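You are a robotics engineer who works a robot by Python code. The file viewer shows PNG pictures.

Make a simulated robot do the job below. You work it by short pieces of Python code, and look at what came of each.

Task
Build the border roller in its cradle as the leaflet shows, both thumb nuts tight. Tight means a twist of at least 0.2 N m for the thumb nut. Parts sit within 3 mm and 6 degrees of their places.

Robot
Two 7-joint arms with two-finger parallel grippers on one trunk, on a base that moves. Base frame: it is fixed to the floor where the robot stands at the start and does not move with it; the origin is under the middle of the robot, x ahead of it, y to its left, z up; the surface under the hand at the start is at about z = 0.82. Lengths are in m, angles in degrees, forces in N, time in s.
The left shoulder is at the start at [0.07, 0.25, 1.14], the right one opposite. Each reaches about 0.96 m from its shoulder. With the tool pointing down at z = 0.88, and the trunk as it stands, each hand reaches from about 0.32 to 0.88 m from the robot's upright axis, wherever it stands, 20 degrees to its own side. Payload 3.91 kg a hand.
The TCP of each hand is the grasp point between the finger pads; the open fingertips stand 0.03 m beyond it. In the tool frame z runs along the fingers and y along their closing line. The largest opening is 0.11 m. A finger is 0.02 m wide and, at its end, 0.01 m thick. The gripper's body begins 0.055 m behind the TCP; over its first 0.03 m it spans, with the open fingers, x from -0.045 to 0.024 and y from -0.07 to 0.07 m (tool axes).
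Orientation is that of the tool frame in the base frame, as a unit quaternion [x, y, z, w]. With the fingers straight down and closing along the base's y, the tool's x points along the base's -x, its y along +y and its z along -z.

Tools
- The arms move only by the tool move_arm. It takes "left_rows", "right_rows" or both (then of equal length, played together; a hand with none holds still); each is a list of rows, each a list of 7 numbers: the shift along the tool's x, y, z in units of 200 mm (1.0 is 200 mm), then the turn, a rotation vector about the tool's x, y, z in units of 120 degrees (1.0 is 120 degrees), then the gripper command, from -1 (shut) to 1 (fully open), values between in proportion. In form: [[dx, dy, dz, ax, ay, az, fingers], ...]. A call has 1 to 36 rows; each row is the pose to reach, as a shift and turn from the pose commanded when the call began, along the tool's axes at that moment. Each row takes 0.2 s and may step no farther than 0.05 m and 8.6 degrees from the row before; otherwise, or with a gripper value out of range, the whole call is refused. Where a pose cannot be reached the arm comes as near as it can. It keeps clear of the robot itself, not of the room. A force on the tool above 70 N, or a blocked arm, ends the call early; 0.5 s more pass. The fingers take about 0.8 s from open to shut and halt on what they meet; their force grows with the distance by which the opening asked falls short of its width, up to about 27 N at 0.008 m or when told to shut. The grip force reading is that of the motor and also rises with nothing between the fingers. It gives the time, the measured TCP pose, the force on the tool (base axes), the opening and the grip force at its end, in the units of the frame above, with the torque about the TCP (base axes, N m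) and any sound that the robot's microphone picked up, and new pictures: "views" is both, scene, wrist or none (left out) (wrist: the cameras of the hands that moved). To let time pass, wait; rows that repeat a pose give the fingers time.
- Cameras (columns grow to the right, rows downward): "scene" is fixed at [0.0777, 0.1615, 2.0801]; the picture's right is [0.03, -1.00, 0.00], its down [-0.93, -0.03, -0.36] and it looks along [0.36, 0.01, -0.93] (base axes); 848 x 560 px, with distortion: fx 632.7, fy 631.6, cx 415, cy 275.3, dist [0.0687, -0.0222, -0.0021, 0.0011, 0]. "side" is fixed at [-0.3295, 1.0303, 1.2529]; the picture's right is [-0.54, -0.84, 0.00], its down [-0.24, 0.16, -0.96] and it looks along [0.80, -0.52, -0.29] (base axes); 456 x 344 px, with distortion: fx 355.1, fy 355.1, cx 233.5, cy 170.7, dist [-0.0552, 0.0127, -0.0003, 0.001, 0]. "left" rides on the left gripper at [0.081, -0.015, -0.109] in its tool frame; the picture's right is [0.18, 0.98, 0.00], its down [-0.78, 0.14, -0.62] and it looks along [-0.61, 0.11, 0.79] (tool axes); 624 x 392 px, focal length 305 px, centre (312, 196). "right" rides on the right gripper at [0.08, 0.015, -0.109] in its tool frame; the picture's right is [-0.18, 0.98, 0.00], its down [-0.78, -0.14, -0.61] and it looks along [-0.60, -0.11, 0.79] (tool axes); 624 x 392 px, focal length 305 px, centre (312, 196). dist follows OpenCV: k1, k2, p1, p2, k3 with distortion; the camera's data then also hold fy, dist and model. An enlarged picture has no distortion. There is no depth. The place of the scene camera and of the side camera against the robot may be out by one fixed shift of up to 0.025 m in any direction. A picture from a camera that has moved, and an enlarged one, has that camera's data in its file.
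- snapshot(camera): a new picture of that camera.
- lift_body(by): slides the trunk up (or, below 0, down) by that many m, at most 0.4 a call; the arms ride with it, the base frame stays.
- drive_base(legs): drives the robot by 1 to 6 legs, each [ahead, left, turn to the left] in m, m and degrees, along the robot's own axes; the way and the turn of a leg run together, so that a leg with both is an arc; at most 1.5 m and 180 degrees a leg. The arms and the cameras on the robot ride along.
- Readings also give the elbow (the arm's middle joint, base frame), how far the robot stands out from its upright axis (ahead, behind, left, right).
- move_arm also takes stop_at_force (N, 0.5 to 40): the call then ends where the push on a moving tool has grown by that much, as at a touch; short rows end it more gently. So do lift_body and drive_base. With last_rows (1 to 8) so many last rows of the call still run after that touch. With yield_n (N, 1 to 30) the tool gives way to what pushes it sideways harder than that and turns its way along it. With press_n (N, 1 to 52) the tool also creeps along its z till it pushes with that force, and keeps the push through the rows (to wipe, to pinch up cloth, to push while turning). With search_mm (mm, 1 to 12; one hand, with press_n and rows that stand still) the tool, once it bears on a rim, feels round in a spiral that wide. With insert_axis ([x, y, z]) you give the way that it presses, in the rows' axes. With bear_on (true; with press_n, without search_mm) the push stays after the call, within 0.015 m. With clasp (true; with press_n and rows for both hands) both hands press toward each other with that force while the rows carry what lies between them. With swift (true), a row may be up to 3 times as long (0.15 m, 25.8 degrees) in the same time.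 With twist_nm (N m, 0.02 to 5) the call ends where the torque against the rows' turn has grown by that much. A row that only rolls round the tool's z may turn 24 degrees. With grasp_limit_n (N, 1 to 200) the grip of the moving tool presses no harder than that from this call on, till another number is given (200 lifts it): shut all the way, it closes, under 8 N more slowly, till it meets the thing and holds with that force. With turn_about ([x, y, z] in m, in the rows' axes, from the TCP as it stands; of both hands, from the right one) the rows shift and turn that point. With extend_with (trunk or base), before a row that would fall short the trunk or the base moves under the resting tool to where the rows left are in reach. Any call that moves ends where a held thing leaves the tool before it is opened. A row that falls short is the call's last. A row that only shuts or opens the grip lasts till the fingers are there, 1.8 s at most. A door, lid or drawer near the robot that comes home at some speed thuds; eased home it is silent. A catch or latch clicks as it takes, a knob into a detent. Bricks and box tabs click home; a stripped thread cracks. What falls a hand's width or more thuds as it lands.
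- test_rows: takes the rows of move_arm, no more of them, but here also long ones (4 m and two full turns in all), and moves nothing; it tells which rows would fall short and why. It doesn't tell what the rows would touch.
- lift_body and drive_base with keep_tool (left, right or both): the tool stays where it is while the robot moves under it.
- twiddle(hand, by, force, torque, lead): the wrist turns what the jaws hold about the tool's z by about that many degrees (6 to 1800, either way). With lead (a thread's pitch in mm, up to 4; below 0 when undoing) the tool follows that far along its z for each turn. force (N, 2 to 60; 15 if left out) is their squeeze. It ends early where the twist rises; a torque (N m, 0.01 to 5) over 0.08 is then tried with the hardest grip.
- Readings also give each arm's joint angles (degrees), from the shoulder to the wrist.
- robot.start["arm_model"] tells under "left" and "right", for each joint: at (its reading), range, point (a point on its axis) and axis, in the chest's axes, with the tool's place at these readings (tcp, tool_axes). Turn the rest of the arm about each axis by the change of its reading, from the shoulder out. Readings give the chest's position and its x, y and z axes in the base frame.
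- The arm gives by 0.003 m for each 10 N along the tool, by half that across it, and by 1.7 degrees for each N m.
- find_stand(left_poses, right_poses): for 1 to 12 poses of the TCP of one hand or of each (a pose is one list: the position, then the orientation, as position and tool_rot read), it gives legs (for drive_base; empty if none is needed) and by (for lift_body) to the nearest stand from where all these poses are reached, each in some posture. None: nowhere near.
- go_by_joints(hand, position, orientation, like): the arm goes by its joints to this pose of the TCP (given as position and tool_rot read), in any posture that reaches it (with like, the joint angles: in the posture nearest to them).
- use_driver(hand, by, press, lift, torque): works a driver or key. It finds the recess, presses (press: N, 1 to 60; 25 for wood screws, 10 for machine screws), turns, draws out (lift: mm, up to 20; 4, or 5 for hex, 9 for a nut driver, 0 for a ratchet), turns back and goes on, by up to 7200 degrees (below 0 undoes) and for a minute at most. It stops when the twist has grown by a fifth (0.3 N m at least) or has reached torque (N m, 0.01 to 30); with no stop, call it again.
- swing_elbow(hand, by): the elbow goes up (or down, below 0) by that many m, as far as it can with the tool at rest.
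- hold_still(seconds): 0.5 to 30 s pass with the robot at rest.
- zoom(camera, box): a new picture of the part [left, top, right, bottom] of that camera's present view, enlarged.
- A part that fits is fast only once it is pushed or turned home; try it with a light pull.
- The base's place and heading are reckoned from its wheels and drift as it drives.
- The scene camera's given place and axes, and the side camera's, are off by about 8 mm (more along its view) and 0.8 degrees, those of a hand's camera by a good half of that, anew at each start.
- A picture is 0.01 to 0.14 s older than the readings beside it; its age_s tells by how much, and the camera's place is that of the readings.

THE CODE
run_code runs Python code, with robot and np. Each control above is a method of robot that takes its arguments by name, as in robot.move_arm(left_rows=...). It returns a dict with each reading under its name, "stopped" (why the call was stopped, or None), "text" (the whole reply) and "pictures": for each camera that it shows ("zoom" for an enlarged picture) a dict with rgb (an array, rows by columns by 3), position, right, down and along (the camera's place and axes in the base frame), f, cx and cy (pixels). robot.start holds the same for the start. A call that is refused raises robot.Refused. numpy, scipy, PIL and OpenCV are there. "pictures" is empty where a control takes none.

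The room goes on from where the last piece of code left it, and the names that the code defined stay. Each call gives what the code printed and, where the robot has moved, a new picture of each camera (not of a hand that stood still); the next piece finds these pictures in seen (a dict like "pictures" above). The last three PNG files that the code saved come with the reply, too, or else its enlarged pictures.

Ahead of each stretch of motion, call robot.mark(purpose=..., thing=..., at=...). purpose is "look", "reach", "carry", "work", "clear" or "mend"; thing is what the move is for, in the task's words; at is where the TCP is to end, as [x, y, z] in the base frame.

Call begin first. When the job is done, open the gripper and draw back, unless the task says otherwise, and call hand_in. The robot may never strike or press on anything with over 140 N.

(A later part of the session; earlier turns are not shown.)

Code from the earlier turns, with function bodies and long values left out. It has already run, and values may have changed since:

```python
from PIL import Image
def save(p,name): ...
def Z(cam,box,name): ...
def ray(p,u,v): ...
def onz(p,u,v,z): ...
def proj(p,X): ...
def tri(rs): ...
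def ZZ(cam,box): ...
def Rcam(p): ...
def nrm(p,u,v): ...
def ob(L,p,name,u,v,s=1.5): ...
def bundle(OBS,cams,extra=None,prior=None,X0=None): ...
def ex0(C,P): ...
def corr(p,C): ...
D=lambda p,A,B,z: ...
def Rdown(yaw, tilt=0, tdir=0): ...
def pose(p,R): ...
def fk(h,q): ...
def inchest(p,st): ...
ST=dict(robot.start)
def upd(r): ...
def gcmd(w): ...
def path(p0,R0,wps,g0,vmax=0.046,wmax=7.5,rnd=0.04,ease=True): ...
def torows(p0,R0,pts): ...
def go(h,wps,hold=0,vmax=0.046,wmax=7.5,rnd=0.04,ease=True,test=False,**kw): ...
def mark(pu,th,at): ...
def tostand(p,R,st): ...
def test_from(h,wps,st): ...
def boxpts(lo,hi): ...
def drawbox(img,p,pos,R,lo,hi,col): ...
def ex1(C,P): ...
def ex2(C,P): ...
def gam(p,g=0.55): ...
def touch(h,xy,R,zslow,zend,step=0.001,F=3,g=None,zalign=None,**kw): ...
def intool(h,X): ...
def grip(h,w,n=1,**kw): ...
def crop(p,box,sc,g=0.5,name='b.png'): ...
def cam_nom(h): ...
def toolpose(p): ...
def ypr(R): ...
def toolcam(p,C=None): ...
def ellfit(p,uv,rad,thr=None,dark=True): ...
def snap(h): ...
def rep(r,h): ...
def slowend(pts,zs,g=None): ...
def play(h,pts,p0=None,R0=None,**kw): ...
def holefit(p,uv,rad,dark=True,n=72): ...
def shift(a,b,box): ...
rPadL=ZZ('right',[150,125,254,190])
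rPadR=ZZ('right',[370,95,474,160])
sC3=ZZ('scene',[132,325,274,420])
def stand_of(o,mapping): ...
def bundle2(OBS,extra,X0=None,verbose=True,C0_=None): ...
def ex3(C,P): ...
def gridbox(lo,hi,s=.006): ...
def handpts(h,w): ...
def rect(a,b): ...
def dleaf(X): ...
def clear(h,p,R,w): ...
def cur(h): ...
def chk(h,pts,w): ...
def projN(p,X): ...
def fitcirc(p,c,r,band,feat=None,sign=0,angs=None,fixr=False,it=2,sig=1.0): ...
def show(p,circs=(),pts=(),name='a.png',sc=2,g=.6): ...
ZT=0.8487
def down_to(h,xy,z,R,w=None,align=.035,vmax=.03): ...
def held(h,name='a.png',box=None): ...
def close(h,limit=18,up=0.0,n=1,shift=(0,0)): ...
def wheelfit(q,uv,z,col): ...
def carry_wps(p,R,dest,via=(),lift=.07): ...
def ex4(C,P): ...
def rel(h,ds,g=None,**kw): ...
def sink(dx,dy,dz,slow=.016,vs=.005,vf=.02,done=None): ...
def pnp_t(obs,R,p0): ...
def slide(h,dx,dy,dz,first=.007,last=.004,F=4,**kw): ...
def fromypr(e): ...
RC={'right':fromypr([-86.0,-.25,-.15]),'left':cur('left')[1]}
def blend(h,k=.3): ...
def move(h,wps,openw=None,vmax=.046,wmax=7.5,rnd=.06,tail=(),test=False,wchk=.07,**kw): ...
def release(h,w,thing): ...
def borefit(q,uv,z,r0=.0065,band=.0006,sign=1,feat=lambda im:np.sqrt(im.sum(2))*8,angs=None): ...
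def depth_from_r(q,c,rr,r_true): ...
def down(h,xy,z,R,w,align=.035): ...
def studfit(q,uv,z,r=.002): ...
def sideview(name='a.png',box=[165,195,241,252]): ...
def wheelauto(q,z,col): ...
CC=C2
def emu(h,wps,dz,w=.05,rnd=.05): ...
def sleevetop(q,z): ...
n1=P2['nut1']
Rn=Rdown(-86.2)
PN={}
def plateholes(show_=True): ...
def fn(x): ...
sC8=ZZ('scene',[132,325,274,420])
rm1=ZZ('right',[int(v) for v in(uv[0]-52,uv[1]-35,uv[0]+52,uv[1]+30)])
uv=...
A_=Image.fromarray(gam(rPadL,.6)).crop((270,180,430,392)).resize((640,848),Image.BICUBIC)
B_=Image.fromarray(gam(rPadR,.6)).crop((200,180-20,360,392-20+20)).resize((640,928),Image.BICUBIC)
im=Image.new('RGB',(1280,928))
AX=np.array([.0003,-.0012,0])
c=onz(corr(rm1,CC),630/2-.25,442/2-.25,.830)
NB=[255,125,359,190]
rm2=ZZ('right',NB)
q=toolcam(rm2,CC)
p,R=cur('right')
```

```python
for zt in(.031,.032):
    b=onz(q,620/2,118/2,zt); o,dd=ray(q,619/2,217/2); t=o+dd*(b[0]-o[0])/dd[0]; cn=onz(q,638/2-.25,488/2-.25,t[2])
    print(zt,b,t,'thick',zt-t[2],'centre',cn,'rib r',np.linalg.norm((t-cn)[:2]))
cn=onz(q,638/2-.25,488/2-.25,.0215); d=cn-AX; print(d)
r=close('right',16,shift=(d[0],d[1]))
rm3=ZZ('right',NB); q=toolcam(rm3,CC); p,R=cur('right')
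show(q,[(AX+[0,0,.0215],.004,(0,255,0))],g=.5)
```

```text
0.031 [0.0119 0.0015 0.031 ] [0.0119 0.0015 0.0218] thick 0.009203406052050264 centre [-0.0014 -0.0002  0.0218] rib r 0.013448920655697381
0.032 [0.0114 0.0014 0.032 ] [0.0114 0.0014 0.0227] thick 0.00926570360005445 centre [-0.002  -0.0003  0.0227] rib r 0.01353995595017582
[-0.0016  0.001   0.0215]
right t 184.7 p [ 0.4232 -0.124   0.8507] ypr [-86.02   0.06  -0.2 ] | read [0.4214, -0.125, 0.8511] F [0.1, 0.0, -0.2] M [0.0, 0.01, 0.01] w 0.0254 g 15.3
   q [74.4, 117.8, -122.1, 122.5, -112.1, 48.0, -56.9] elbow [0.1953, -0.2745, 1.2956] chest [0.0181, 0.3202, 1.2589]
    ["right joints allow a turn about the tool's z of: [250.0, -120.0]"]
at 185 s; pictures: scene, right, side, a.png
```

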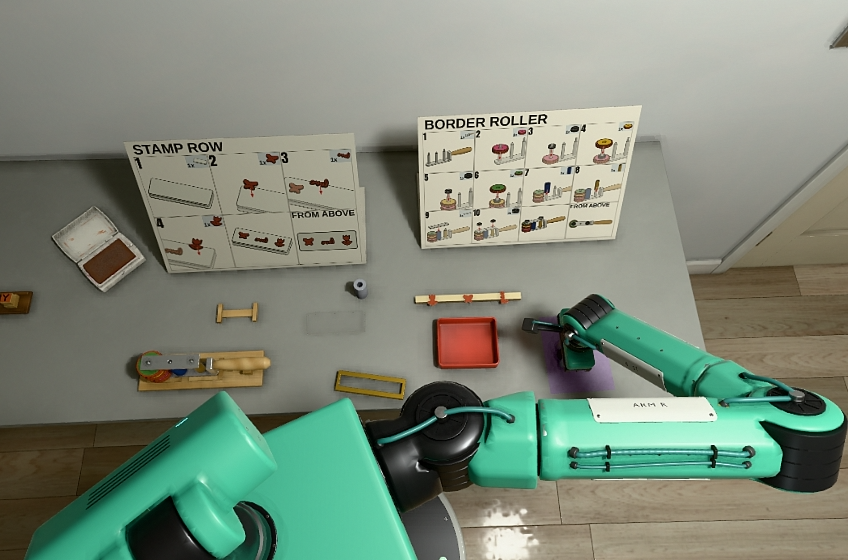

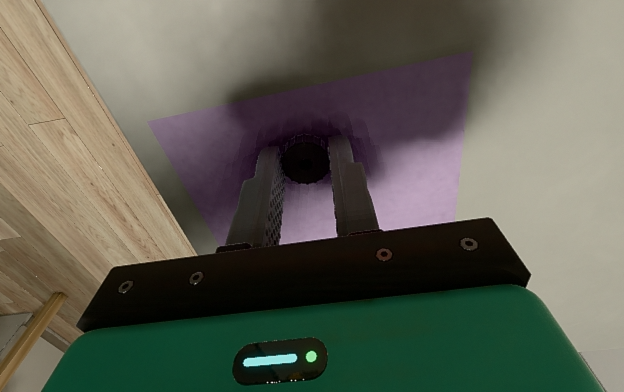

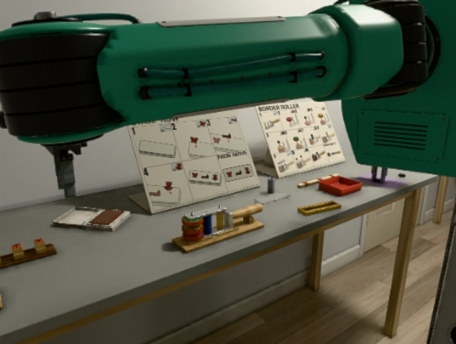

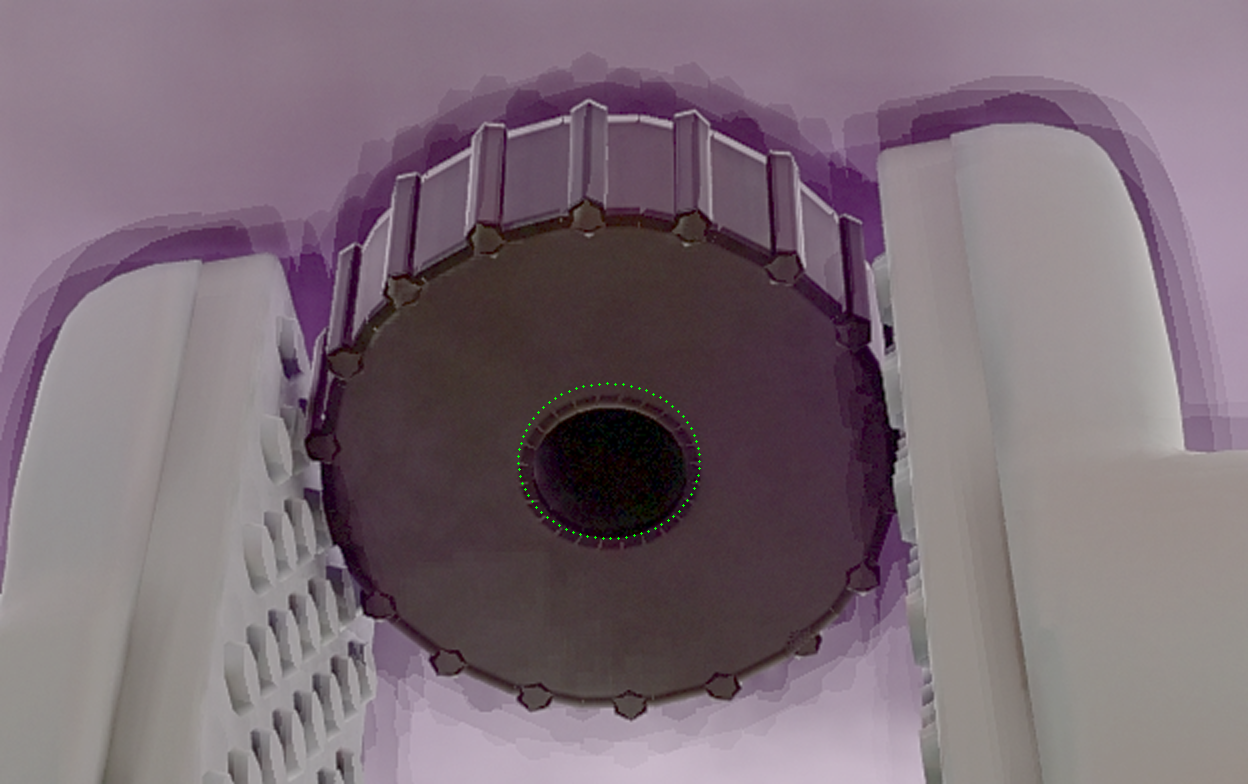

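```python
cn=onz(q,609/2-.25,471/2-.25,.0215); print(cn)
p,R=cur('right'); RT=Rdown(70); dest=np.r_[PN['post1'][:2]+[-.0005,-.002],.971]-RT.apply([cn[0],cn[1],0])
wps=[(p+[0,0,.085],None,None),((.48,.0,.975),Rdown(-58),None),((.48,.30,.995),Rdown(0),None),(dest,RT,None)]
move('right',wps,rnd=.07,vmax=.043,wmax=8.2,wchk=.03,test=True)
mark('carry','first thumb nut',(dest[0],dest[1],.931))
r=move('right',wps,rnd=.07,vmax=.043,wmax=8.2,wchk=.03)
rm4=ZZ('right',[252,108,362,192]); q=toolcam(rm4,CC); p,R=cur('right')
show(q,[(cn,.004,(0,255,0)),(R.inv().apply(PN['post1']-p),.002,(255,0,0))],g=.6)
```

```text
[-0.0002 -0.0013  0.0215]
24 every row is in reach leaflets [0.1974 0.1762]
24 every row is in reach leaflets [0.1974 0.1762]
right t 190.6 p [0.3674 0.677  0.9709] ypr [70.04  0.08 -0.15] | read [0.3688, 0.676, 0.9712] F [-0.2, 0.2, 0.0] M [0.0, -0.01, 0.01] w 0.0254 g 15.2
   q [81.3, -3.4, -94.7, 88.2, -98.6, 85.6, -131.7] elbow [0.5186, 0.3382, 1.197] chest [0.018, 0.3259, 1.256]
    ["right joints allow a turn about the tool's z of: [320.0, -40.0]"]
at 191 s; pictures: scene, right, side, a.png
```

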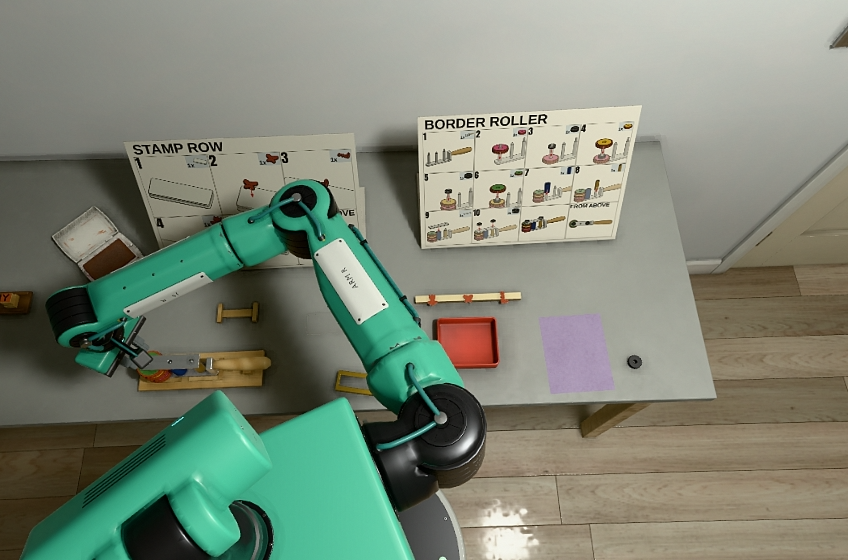

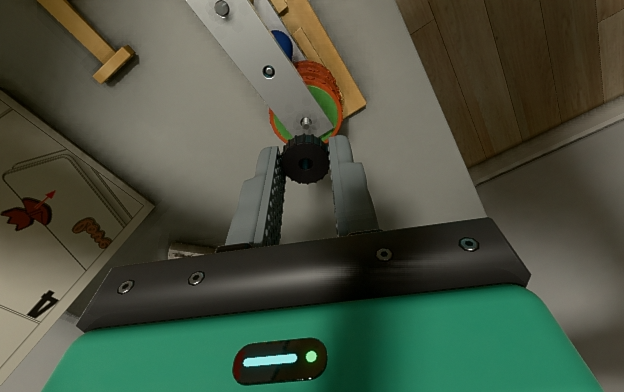

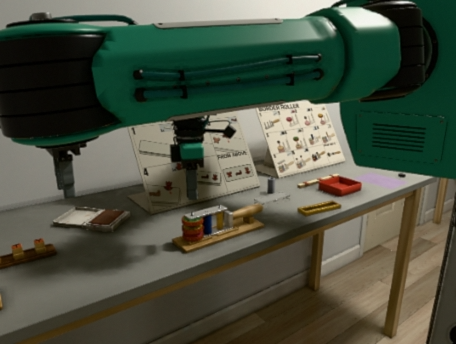

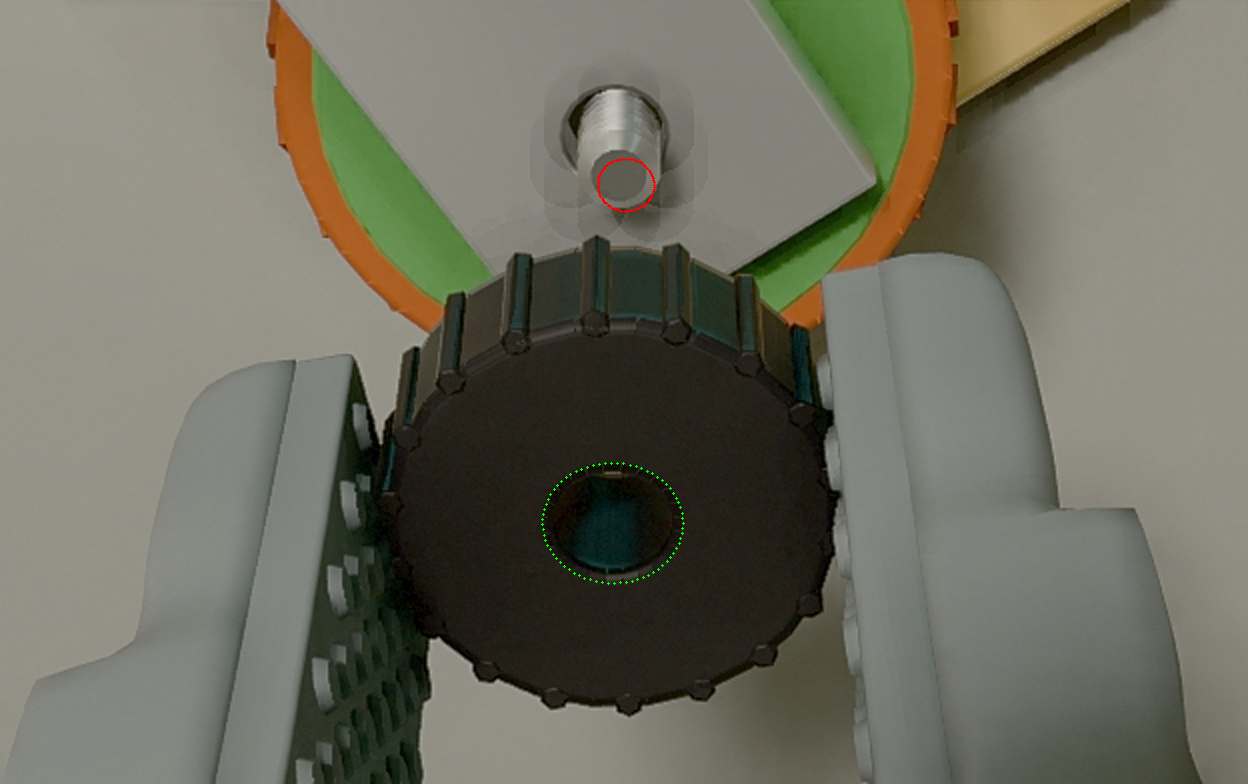

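```python
st=studfit(q,(618,176),p[2]-.9008); d=st-cn; print(st,d)
rm5=ZZ('right',[217,40,321,105]); Image.fromarray(gam(rm5,.7)).resize((1248,784),Image.BICUBIC).save('a.png'); pA=p.copy(); stA=st.copy()
r=rel('right',sink(d[0],d[1],p[2]-.9352,slow=.006,vs=.003,vf=.012))
p,R=cur('right'); rm6=ZZ('right',[210,55,314,120]); Image.fromarray(gam(rm6,.7)).resize((1248,784),Image.BICUBIC).save('b.png')
sideview('c.png',[160,185,236,242]);
```

```text
[-0.0015 -0.0015  0.0701] [-0.0014 -0.0003  0.0486]
right t 192.1 p [0.3705 0.6755 0.9353] ypr [69.94  0.2  -0.19] | read [0.3709, 0.675, 0.9359] F [0.1, 0.0, -0.1] M [0.02, -0.01, 0.03] w 0.0254 g 14.8
   q [78.8, -3.6, -97.1, 86.5, -100.8, 83.0, -132.6] elbow [0.518, 0.3344, 1.1765] chest [0.018, 0.3259, 1.256]
    ["right joints allow a turn about the tool's z of: [320.0, -40.0]"]
at 192 s; pictures: scene, right, side, a.png, b.png, c.png
```

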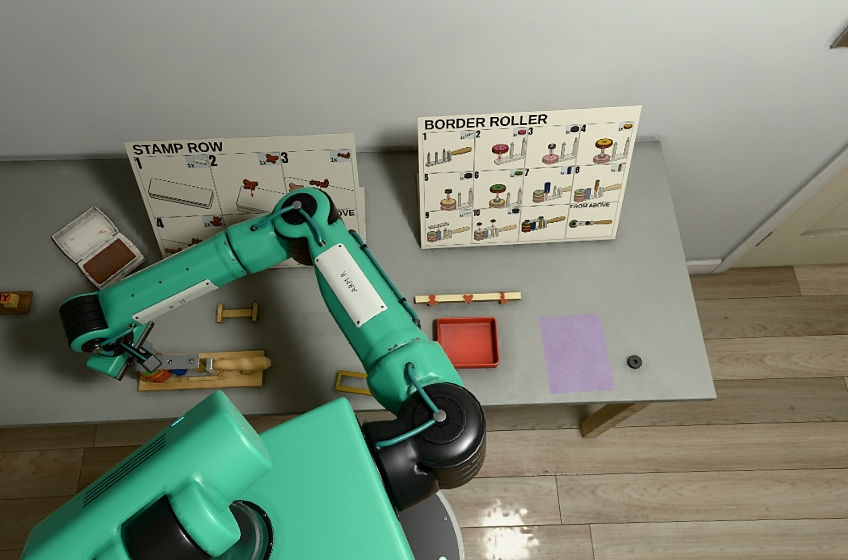

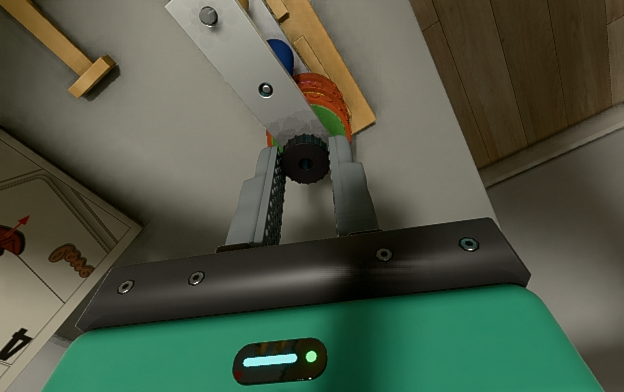

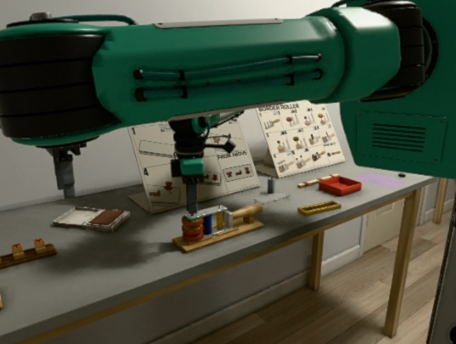

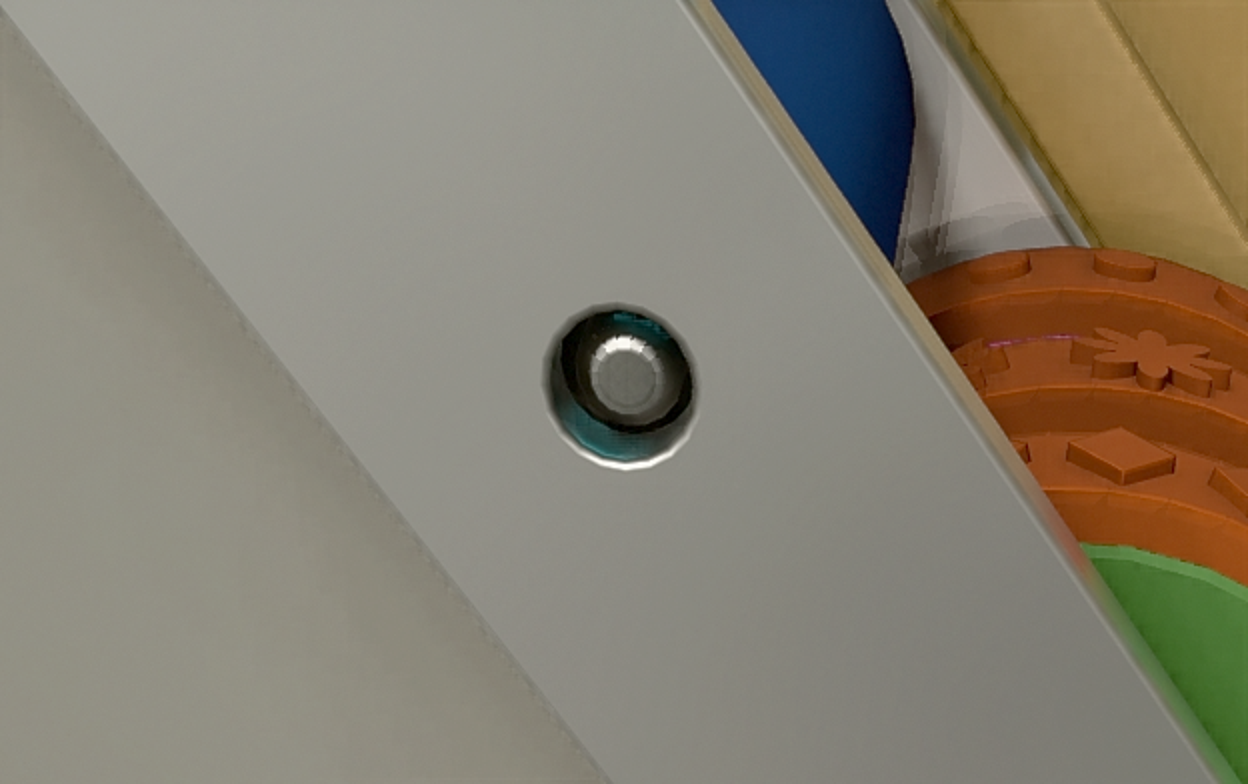

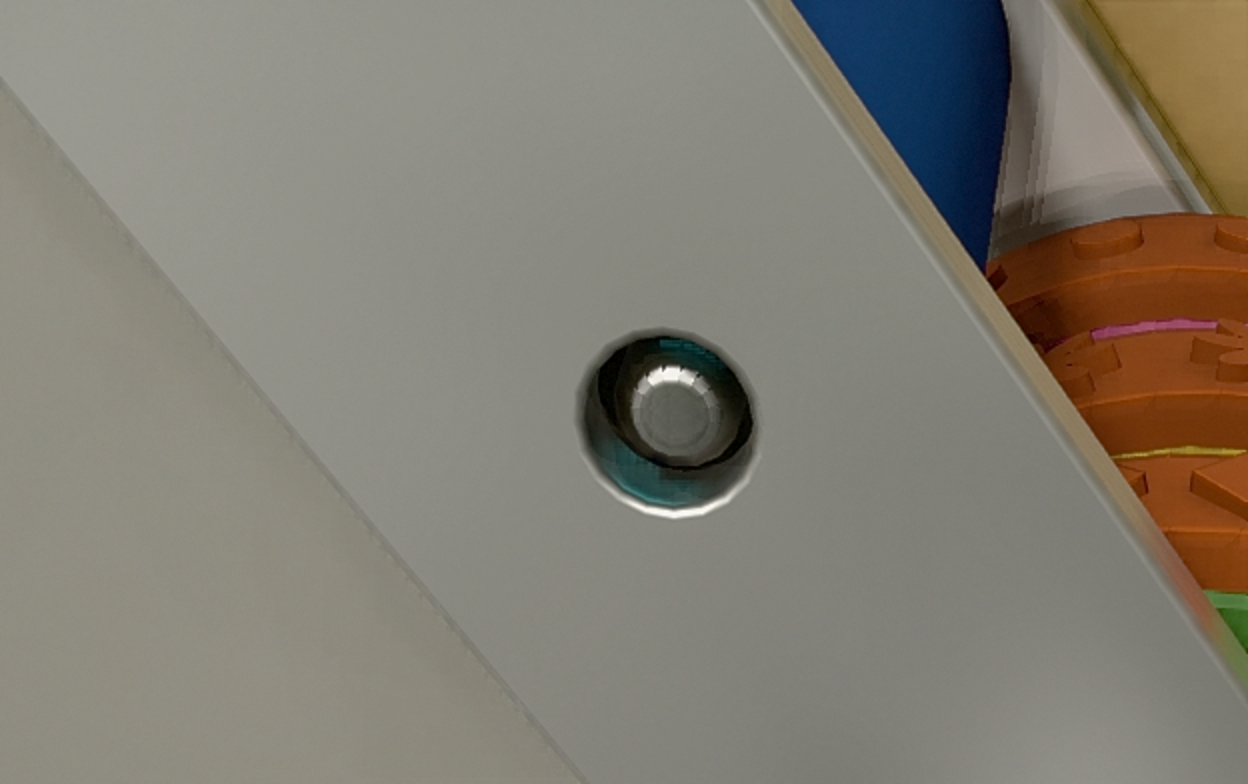

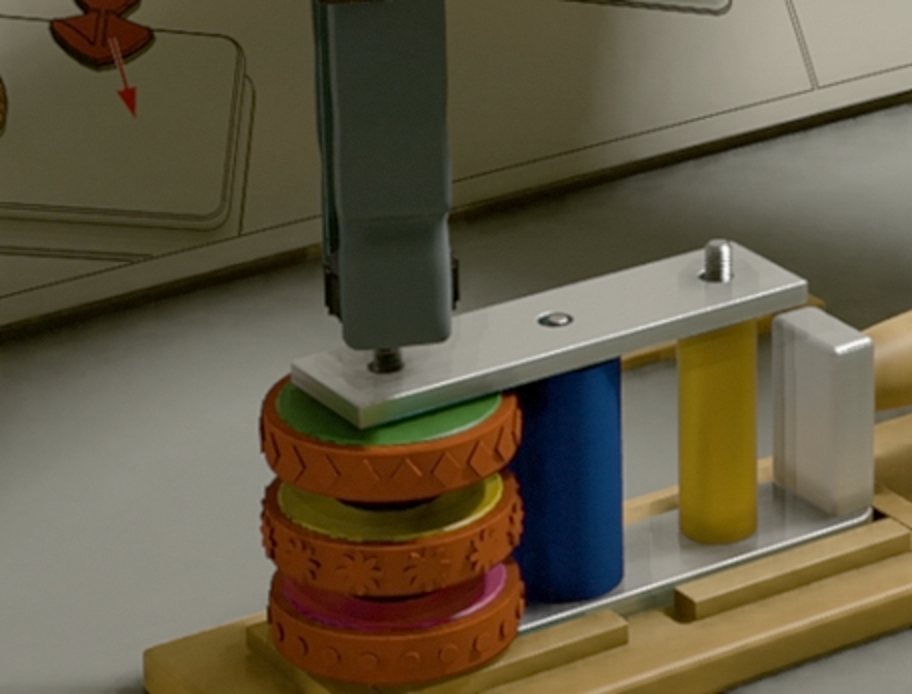

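```python
import inspect
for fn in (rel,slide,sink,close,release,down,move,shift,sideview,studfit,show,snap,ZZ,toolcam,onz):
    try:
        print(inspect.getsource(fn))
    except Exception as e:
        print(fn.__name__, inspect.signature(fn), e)
print(cur('right')); print(cn,AX,stA)
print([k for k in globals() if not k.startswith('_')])
```

```text
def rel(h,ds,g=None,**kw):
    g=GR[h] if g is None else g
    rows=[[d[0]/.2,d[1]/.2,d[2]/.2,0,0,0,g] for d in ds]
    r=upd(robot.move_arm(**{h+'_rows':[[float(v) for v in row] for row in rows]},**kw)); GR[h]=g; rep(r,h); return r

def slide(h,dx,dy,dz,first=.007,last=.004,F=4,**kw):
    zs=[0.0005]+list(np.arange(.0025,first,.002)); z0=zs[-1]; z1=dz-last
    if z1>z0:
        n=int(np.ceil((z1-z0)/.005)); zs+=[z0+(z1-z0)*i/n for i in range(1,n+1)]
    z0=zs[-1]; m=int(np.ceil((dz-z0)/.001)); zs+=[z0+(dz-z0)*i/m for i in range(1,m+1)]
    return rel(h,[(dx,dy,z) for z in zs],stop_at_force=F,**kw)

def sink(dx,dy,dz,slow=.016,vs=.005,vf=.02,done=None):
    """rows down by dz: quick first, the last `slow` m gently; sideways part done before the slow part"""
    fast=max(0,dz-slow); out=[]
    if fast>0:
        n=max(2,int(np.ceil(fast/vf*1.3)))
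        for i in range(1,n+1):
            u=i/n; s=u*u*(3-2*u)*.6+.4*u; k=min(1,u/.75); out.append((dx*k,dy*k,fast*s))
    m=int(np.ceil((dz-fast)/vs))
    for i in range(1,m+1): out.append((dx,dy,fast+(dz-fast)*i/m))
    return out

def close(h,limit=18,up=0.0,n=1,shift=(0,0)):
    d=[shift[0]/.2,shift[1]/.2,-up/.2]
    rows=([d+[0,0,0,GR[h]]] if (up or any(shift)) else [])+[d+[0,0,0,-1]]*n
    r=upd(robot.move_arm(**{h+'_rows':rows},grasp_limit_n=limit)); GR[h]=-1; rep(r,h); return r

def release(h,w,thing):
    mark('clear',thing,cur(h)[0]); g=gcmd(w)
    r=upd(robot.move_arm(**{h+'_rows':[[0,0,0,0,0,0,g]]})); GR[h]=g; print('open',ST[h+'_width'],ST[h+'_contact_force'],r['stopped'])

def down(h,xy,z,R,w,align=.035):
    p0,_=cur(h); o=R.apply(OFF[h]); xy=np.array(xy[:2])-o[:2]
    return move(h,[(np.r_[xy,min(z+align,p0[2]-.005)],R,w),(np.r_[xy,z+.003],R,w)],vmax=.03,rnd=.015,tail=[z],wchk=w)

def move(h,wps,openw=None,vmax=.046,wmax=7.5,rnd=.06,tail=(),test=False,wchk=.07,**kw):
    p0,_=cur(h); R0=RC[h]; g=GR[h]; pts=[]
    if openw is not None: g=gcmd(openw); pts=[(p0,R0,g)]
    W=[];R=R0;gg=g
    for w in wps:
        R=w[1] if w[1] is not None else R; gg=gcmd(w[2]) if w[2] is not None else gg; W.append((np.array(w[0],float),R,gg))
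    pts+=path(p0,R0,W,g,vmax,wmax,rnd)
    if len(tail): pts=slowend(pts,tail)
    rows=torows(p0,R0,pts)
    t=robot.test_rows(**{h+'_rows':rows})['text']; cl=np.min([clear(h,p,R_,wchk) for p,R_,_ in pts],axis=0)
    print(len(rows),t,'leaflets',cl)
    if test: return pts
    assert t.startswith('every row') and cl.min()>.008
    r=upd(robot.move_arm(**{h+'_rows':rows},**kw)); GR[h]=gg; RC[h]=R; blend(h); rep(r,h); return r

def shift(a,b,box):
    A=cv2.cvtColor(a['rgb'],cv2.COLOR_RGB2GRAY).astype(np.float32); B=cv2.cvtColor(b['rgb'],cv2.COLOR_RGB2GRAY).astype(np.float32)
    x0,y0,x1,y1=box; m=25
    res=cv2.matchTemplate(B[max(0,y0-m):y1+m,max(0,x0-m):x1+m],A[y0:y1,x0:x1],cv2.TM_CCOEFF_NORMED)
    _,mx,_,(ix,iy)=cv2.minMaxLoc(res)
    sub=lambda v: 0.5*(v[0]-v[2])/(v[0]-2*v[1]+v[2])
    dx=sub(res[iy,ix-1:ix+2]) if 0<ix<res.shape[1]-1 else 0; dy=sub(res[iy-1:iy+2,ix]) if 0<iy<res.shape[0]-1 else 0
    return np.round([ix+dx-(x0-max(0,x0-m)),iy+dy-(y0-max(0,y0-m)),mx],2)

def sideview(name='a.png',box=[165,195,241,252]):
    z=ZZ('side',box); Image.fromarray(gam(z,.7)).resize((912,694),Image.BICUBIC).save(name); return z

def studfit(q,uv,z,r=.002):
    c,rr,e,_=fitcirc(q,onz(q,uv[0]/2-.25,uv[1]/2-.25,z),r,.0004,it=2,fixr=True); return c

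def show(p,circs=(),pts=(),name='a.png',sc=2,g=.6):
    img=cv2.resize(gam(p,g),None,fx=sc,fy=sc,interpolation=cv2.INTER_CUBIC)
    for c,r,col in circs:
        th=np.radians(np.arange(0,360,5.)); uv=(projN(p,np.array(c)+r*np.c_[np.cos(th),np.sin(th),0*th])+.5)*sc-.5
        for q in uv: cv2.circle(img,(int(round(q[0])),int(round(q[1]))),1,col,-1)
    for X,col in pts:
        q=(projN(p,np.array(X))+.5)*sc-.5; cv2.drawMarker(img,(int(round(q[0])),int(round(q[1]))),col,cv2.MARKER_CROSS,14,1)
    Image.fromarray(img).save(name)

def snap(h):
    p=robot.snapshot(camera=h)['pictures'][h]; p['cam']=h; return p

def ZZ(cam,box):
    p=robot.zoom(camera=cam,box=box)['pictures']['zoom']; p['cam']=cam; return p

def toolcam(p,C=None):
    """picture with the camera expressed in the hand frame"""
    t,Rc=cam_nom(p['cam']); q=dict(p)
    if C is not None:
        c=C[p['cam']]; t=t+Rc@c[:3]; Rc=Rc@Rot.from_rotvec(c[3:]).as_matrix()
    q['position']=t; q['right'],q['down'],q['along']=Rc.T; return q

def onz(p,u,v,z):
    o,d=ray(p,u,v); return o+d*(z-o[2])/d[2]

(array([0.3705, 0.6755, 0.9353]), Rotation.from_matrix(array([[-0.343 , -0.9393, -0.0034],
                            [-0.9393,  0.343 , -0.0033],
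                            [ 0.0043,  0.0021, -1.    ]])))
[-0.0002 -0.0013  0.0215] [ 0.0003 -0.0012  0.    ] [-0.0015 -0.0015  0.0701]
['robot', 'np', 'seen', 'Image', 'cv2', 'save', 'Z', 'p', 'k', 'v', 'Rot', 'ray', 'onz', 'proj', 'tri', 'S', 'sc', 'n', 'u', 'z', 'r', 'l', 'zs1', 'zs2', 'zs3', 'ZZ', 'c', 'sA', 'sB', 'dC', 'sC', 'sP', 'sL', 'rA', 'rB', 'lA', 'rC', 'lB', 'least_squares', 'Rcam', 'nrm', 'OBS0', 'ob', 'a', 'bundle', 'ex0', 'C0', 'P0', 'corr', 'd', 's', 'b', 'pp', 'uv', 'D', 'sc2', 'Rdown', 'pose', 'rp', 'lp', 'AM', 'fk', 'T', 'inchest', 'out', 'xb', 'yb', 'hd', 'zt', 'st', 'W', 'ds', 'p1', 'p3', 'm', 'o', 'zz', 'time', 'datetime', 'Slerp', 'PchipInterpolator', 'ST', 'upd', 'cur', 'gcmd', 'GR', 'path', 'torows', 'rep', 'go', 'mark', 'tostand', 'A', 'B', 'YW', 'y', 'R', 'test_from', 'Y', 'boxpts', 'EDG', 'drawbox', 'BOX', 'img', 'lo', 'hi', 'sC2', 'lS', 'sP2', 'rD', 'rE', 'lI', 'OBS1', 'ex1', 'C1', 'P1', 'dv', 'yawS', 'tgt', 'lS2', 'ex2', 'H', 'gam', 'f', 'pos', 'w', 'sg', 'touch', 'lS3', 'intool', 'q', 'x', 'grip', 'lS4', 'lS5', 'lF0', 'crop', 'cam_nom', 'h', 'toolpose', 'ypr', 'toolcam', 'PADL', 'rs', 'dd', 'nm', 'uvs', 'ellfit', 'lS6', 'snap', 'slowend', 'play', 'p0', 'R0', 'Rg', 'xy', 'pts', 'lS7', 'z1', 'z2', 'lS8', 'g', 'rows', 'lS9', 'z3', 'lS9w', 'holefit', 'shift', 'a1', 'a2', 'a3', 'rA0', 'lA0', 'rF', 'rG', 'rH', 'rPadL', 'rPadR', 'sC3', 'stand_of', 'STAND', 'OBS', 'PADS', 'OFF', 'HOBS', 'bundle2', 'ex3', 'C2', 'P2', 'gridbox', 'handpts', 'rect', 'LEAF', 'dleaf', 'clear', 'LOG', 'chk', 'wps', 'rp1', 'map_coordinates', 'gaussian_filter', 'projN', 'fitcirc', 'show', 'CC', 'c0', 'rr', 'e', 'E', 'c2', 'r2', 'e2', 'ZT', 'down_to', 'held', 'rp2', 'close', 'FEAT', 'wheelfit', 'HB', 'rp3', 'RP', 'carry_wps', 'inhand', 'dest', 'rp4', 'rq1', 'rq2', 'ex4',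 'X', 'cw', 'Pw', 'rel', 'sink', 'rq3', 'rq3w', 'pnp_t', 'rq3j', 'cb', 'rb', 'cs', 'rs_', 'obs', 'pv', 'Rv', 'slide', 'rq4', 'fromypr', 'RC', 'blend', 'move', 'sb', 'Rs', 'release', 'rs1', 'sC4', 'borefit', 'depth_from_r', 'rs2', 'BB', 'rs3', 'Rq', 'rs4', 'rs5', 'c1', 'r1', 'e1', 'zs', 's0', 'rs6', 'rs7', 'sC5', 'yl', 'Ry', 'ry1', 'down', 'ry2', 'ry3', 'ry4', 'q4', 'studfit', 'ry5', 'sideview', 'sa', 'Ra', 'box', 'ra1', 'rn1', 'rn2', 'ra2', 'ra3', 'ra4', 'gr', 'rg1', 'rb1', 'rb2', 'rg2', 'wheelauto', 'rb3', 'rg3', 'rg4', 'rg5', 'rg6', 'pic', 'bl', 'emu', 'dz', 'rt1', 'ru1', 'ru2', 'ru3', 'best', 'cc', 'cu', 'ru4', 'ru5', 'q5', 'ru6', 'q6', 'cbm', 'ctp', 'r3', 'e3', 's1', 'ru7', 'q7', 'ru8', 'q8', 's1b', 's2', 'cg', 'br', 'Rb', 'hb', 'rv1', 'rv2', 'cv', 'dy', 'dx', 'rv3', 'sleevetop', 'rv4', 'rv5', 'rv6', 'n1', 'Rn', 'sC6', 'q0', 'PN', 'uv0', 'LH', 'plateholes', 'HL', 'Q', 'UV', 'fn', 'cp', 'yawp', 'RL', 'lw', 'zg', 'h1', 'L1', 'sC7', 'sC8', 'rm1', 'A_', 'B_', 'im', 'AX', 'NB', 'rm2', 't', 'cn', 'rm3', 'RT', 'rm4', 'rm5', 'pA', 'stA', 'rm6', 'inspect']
at 192 s; pictures: none, as the robot has not moved
```

```python
q5=toolcam(rm5,CC); q6=toolcam(rm6,CC)
p,R=cur('right')
print(pA)
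zA=stA[2]+0.0073
zN=p[2]-0.8935
pinA=onz(q5,626/2-.25,379/2-.25,zA); pinN=onz(q6,674/2-.25,415/2-.25,zN)
print(pinA,pinN, stA+(pinN-pinA))
hA=onz(q5,621/2-.25,386/2-.25,zA+.0005); hN=onz(q6,668/2-.25,423/2-.25,zN+.0005)
print(hA,hN, stA+(hN-hA))
rm7=snap('right'); show(toolcam(rm7,CC),name='a.png')
sv=sideview('b.png')
zz=ZZ('scene',[132,325,274,420]); save(zz,'c.png') if False else Image.fromarray(zz['rgb']).save('c.png')
```

```text
[0.3674 0.677  0.9709]
[ 0.0351 -0.0177  0.0774] [ 0.0357 -0.0153  0.0418] [-0.001   0.0008  0.0345]
[ 0.0347 -0.0181  0.0779] [ 0.0352 -0.0158  0.0423] [-0.001   0.0008  0.0345]
at 192 s; pictures: a.png, b.png, c.png
```

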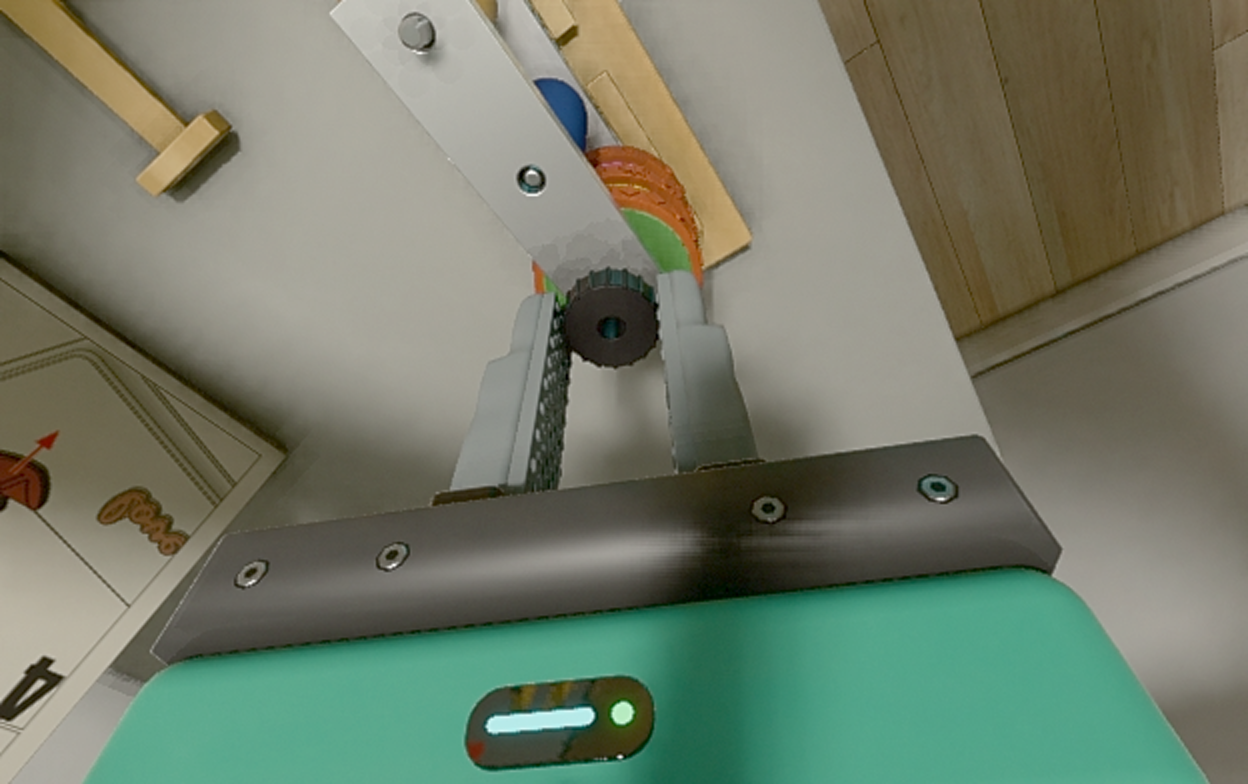

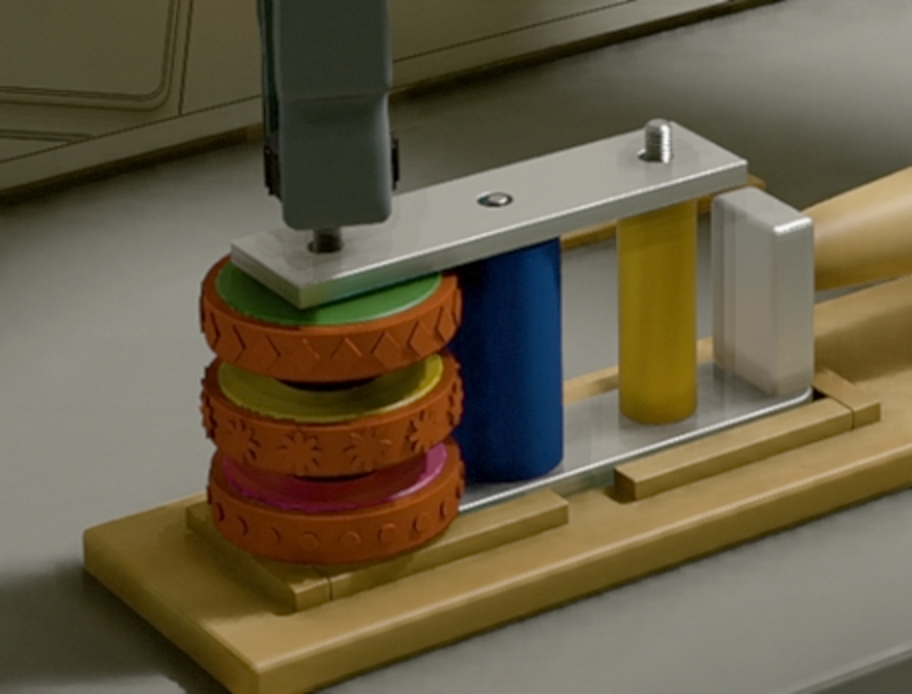

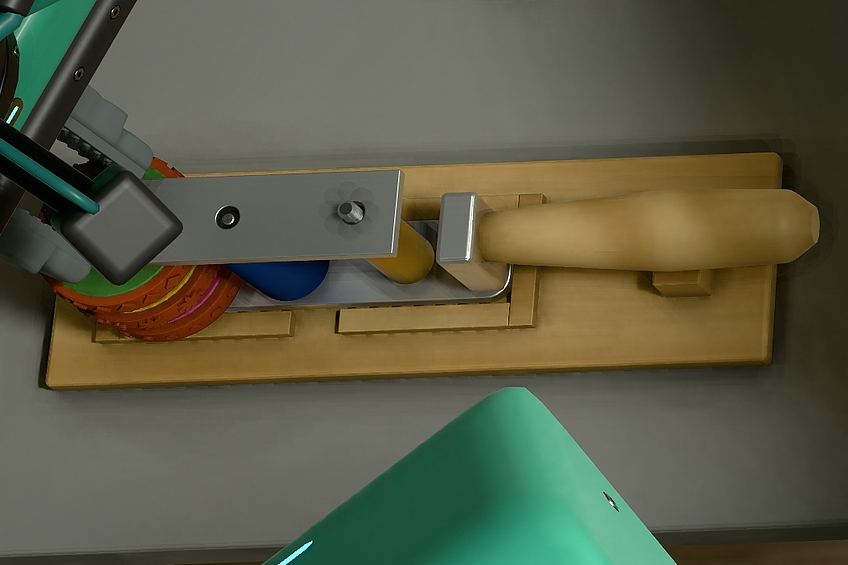

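```python
print(rm5['rgb'].shape, rm5['f'], rm6['rgb'].shape, rm6['f'], rm4['rgb'].shape, rm4['f'])
zq=ZZ('right',[180,0,380,126]); 
show(toolcam(zq,CC),name='a.png')
show(toolcam(rm4,CC),name='b.png')
show(toolcam(rm5,CC),name='c.png')
print(PN)
```

```text
(392, 624, 3) 1828.5 (392, 624, 3) 1828.5 (392, 624, 3) 1422.2
{'post1': array([0.3692, 0.6786, 0.9008]), 'post2': array([0.3722, 0.638 , 0.894 ]), 'post3': array([0.3749, 0.5984, 0.9007])}
at 192 s; pictures: a.png, b.png, c.png
```

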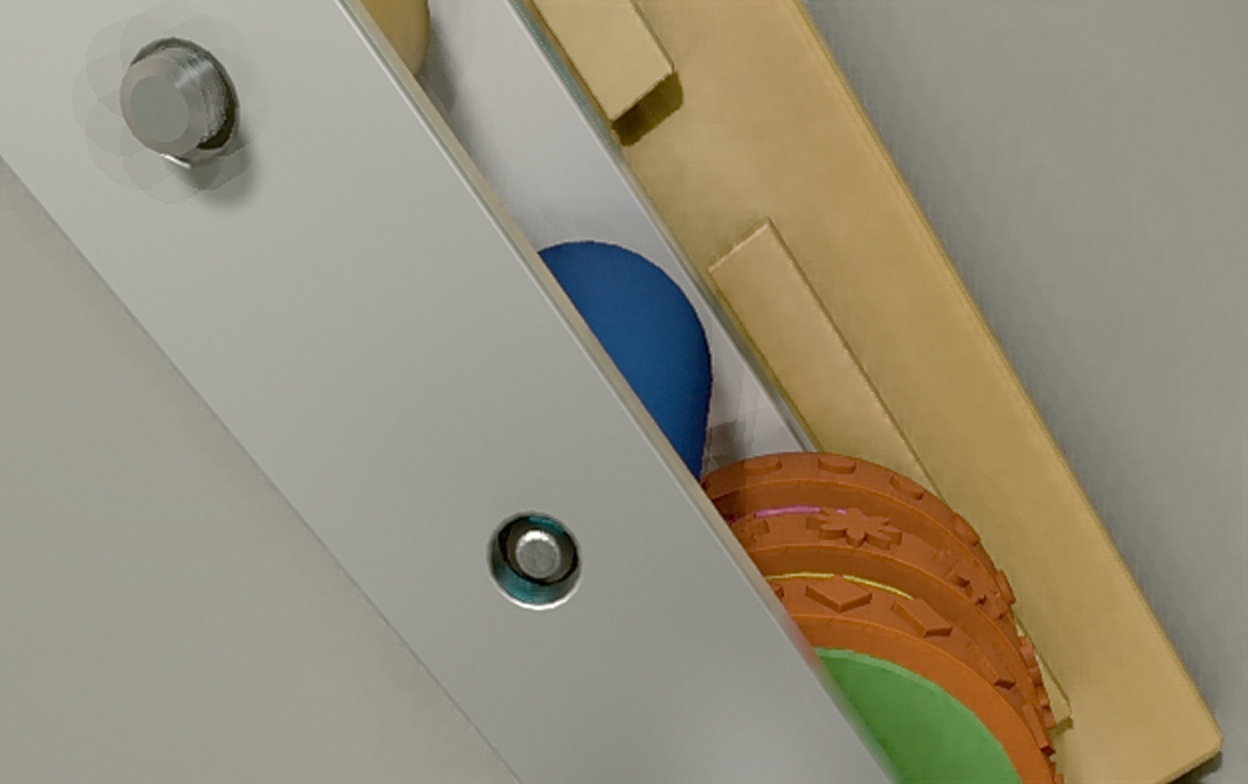

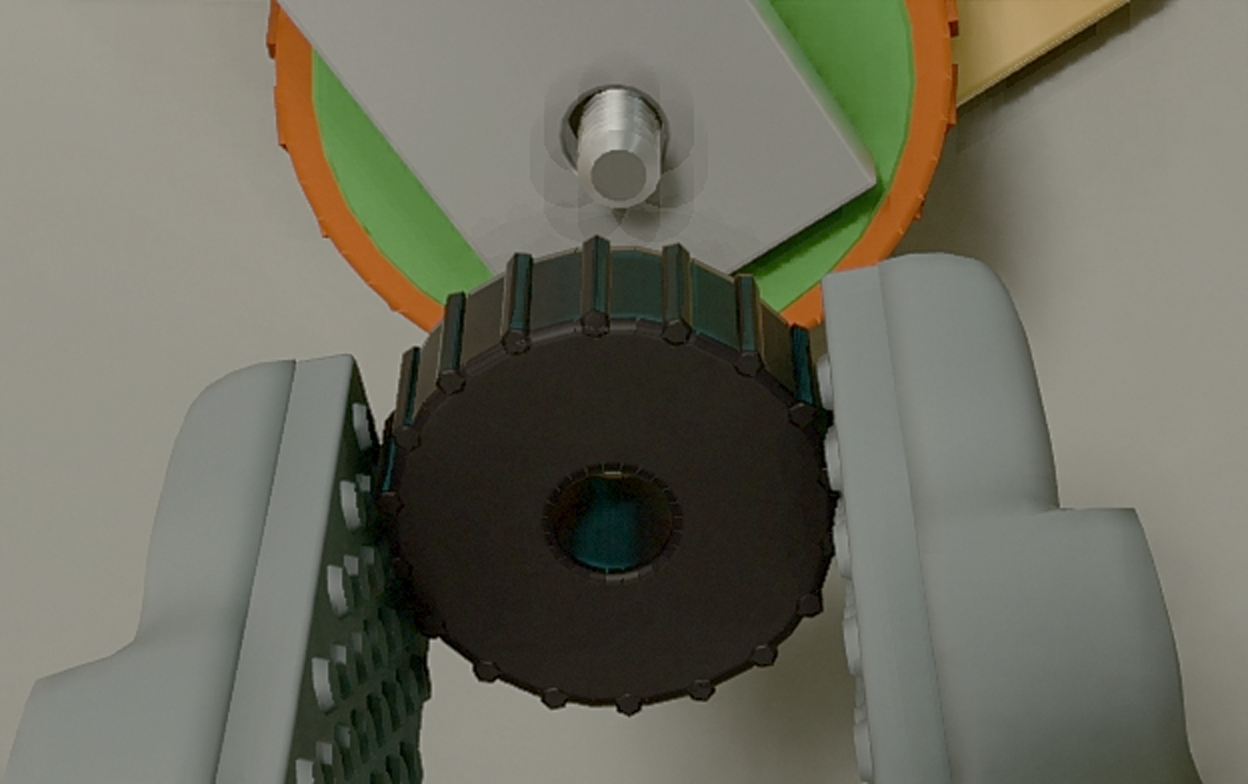

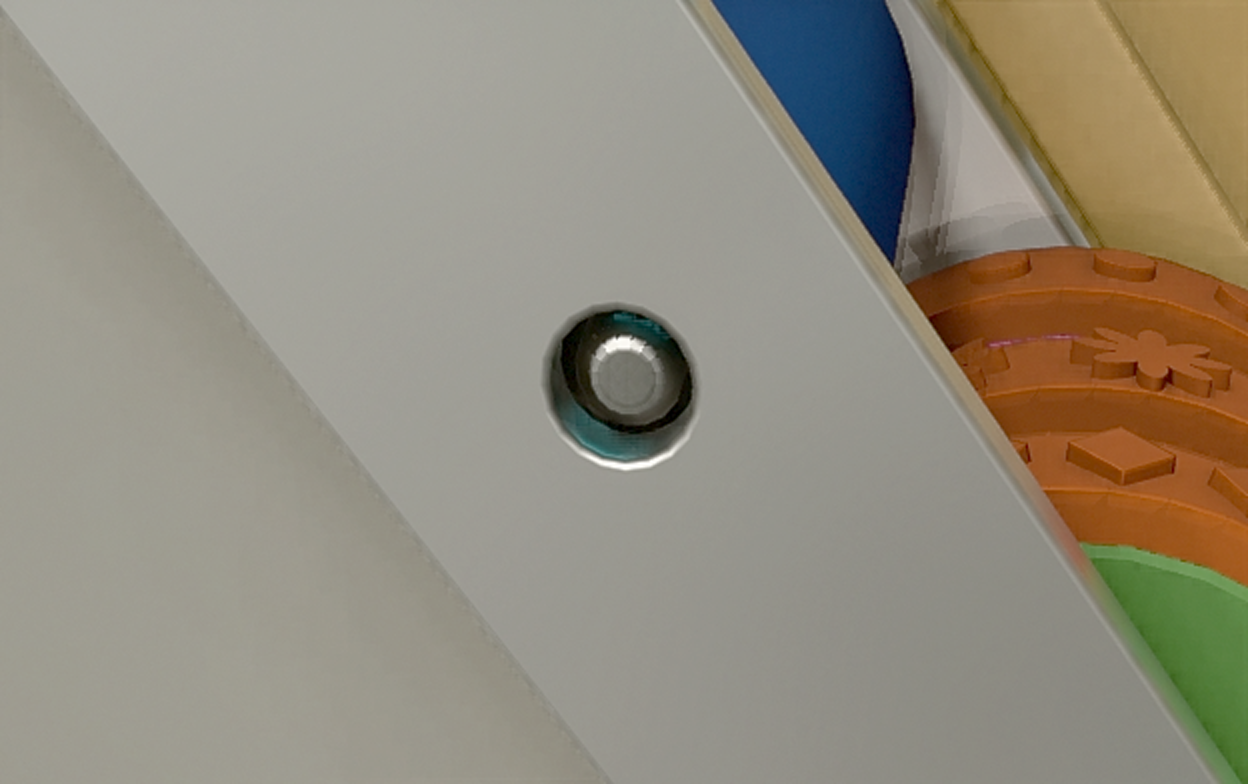

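```python
q=toolcam(zq,CC); p,R=cur('right')
s3=onz(q,160/2-.25,111/2-.25,p[2]-0.9007); s2=onz(q,537/2-.25,553/2-.25,p[2]-0.8935)
print(s3,s2,np.linalg.norm((s3-s2)[:2]))
e=(s2-s3)[:2]; e/=np.linalg.norm(e)
print('extrap',s2[:2]+e*0.040, 'from hover dist',np.linalg.norm((stA-pinA)[:2]), s2[:2]+e*np.linalg.norm((stA-pinA)[:2]), (stA-pinA)[:2]/np.linalg.norm((stA-pinA)[:2]), e)
print(ypr(R), ypr(RC['right']))
print({k:v for k,v in ST.items() if k.startswith('right')})
```

```text
[ 0.0724 -0.0313  0.0346] [ 0.036  -0.0154  0.0418] 0.03975668456095786
extrap [-0.0007  0.0007] from hover dist 0.040005521930865165 [-0.0007  0.0007] [-0.9149  0.4036] [-0.9155  0.4023]
[69.94  0.2  -0.19] [70.01  0.02 -0.04]
{'right_position': [0.3709, 0.675, 0.9359], 'right_tool_rot': [-0.572, 0.82, 0.0, -0.002], 'right_contact_force': [0.1, 0.0, -0.1], 'right_moment': [0.02, -0.01, 0.03], 'right_width': 0.0254, 'right_grip_force': 14.8, 'right_joint angles': [78.8, -3.6, -97.1, 86.5, -100.8, 83.0, -132.6], 'right_elbow': [0.518, 0.3344, 1.1765], 'right_mean force': [0.04, -0.23, -0.04], "right joints allow a turn about the tool's z of": [320.0, -40.0]}
at 192 s; pictures: none, as the robot has not moved
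```

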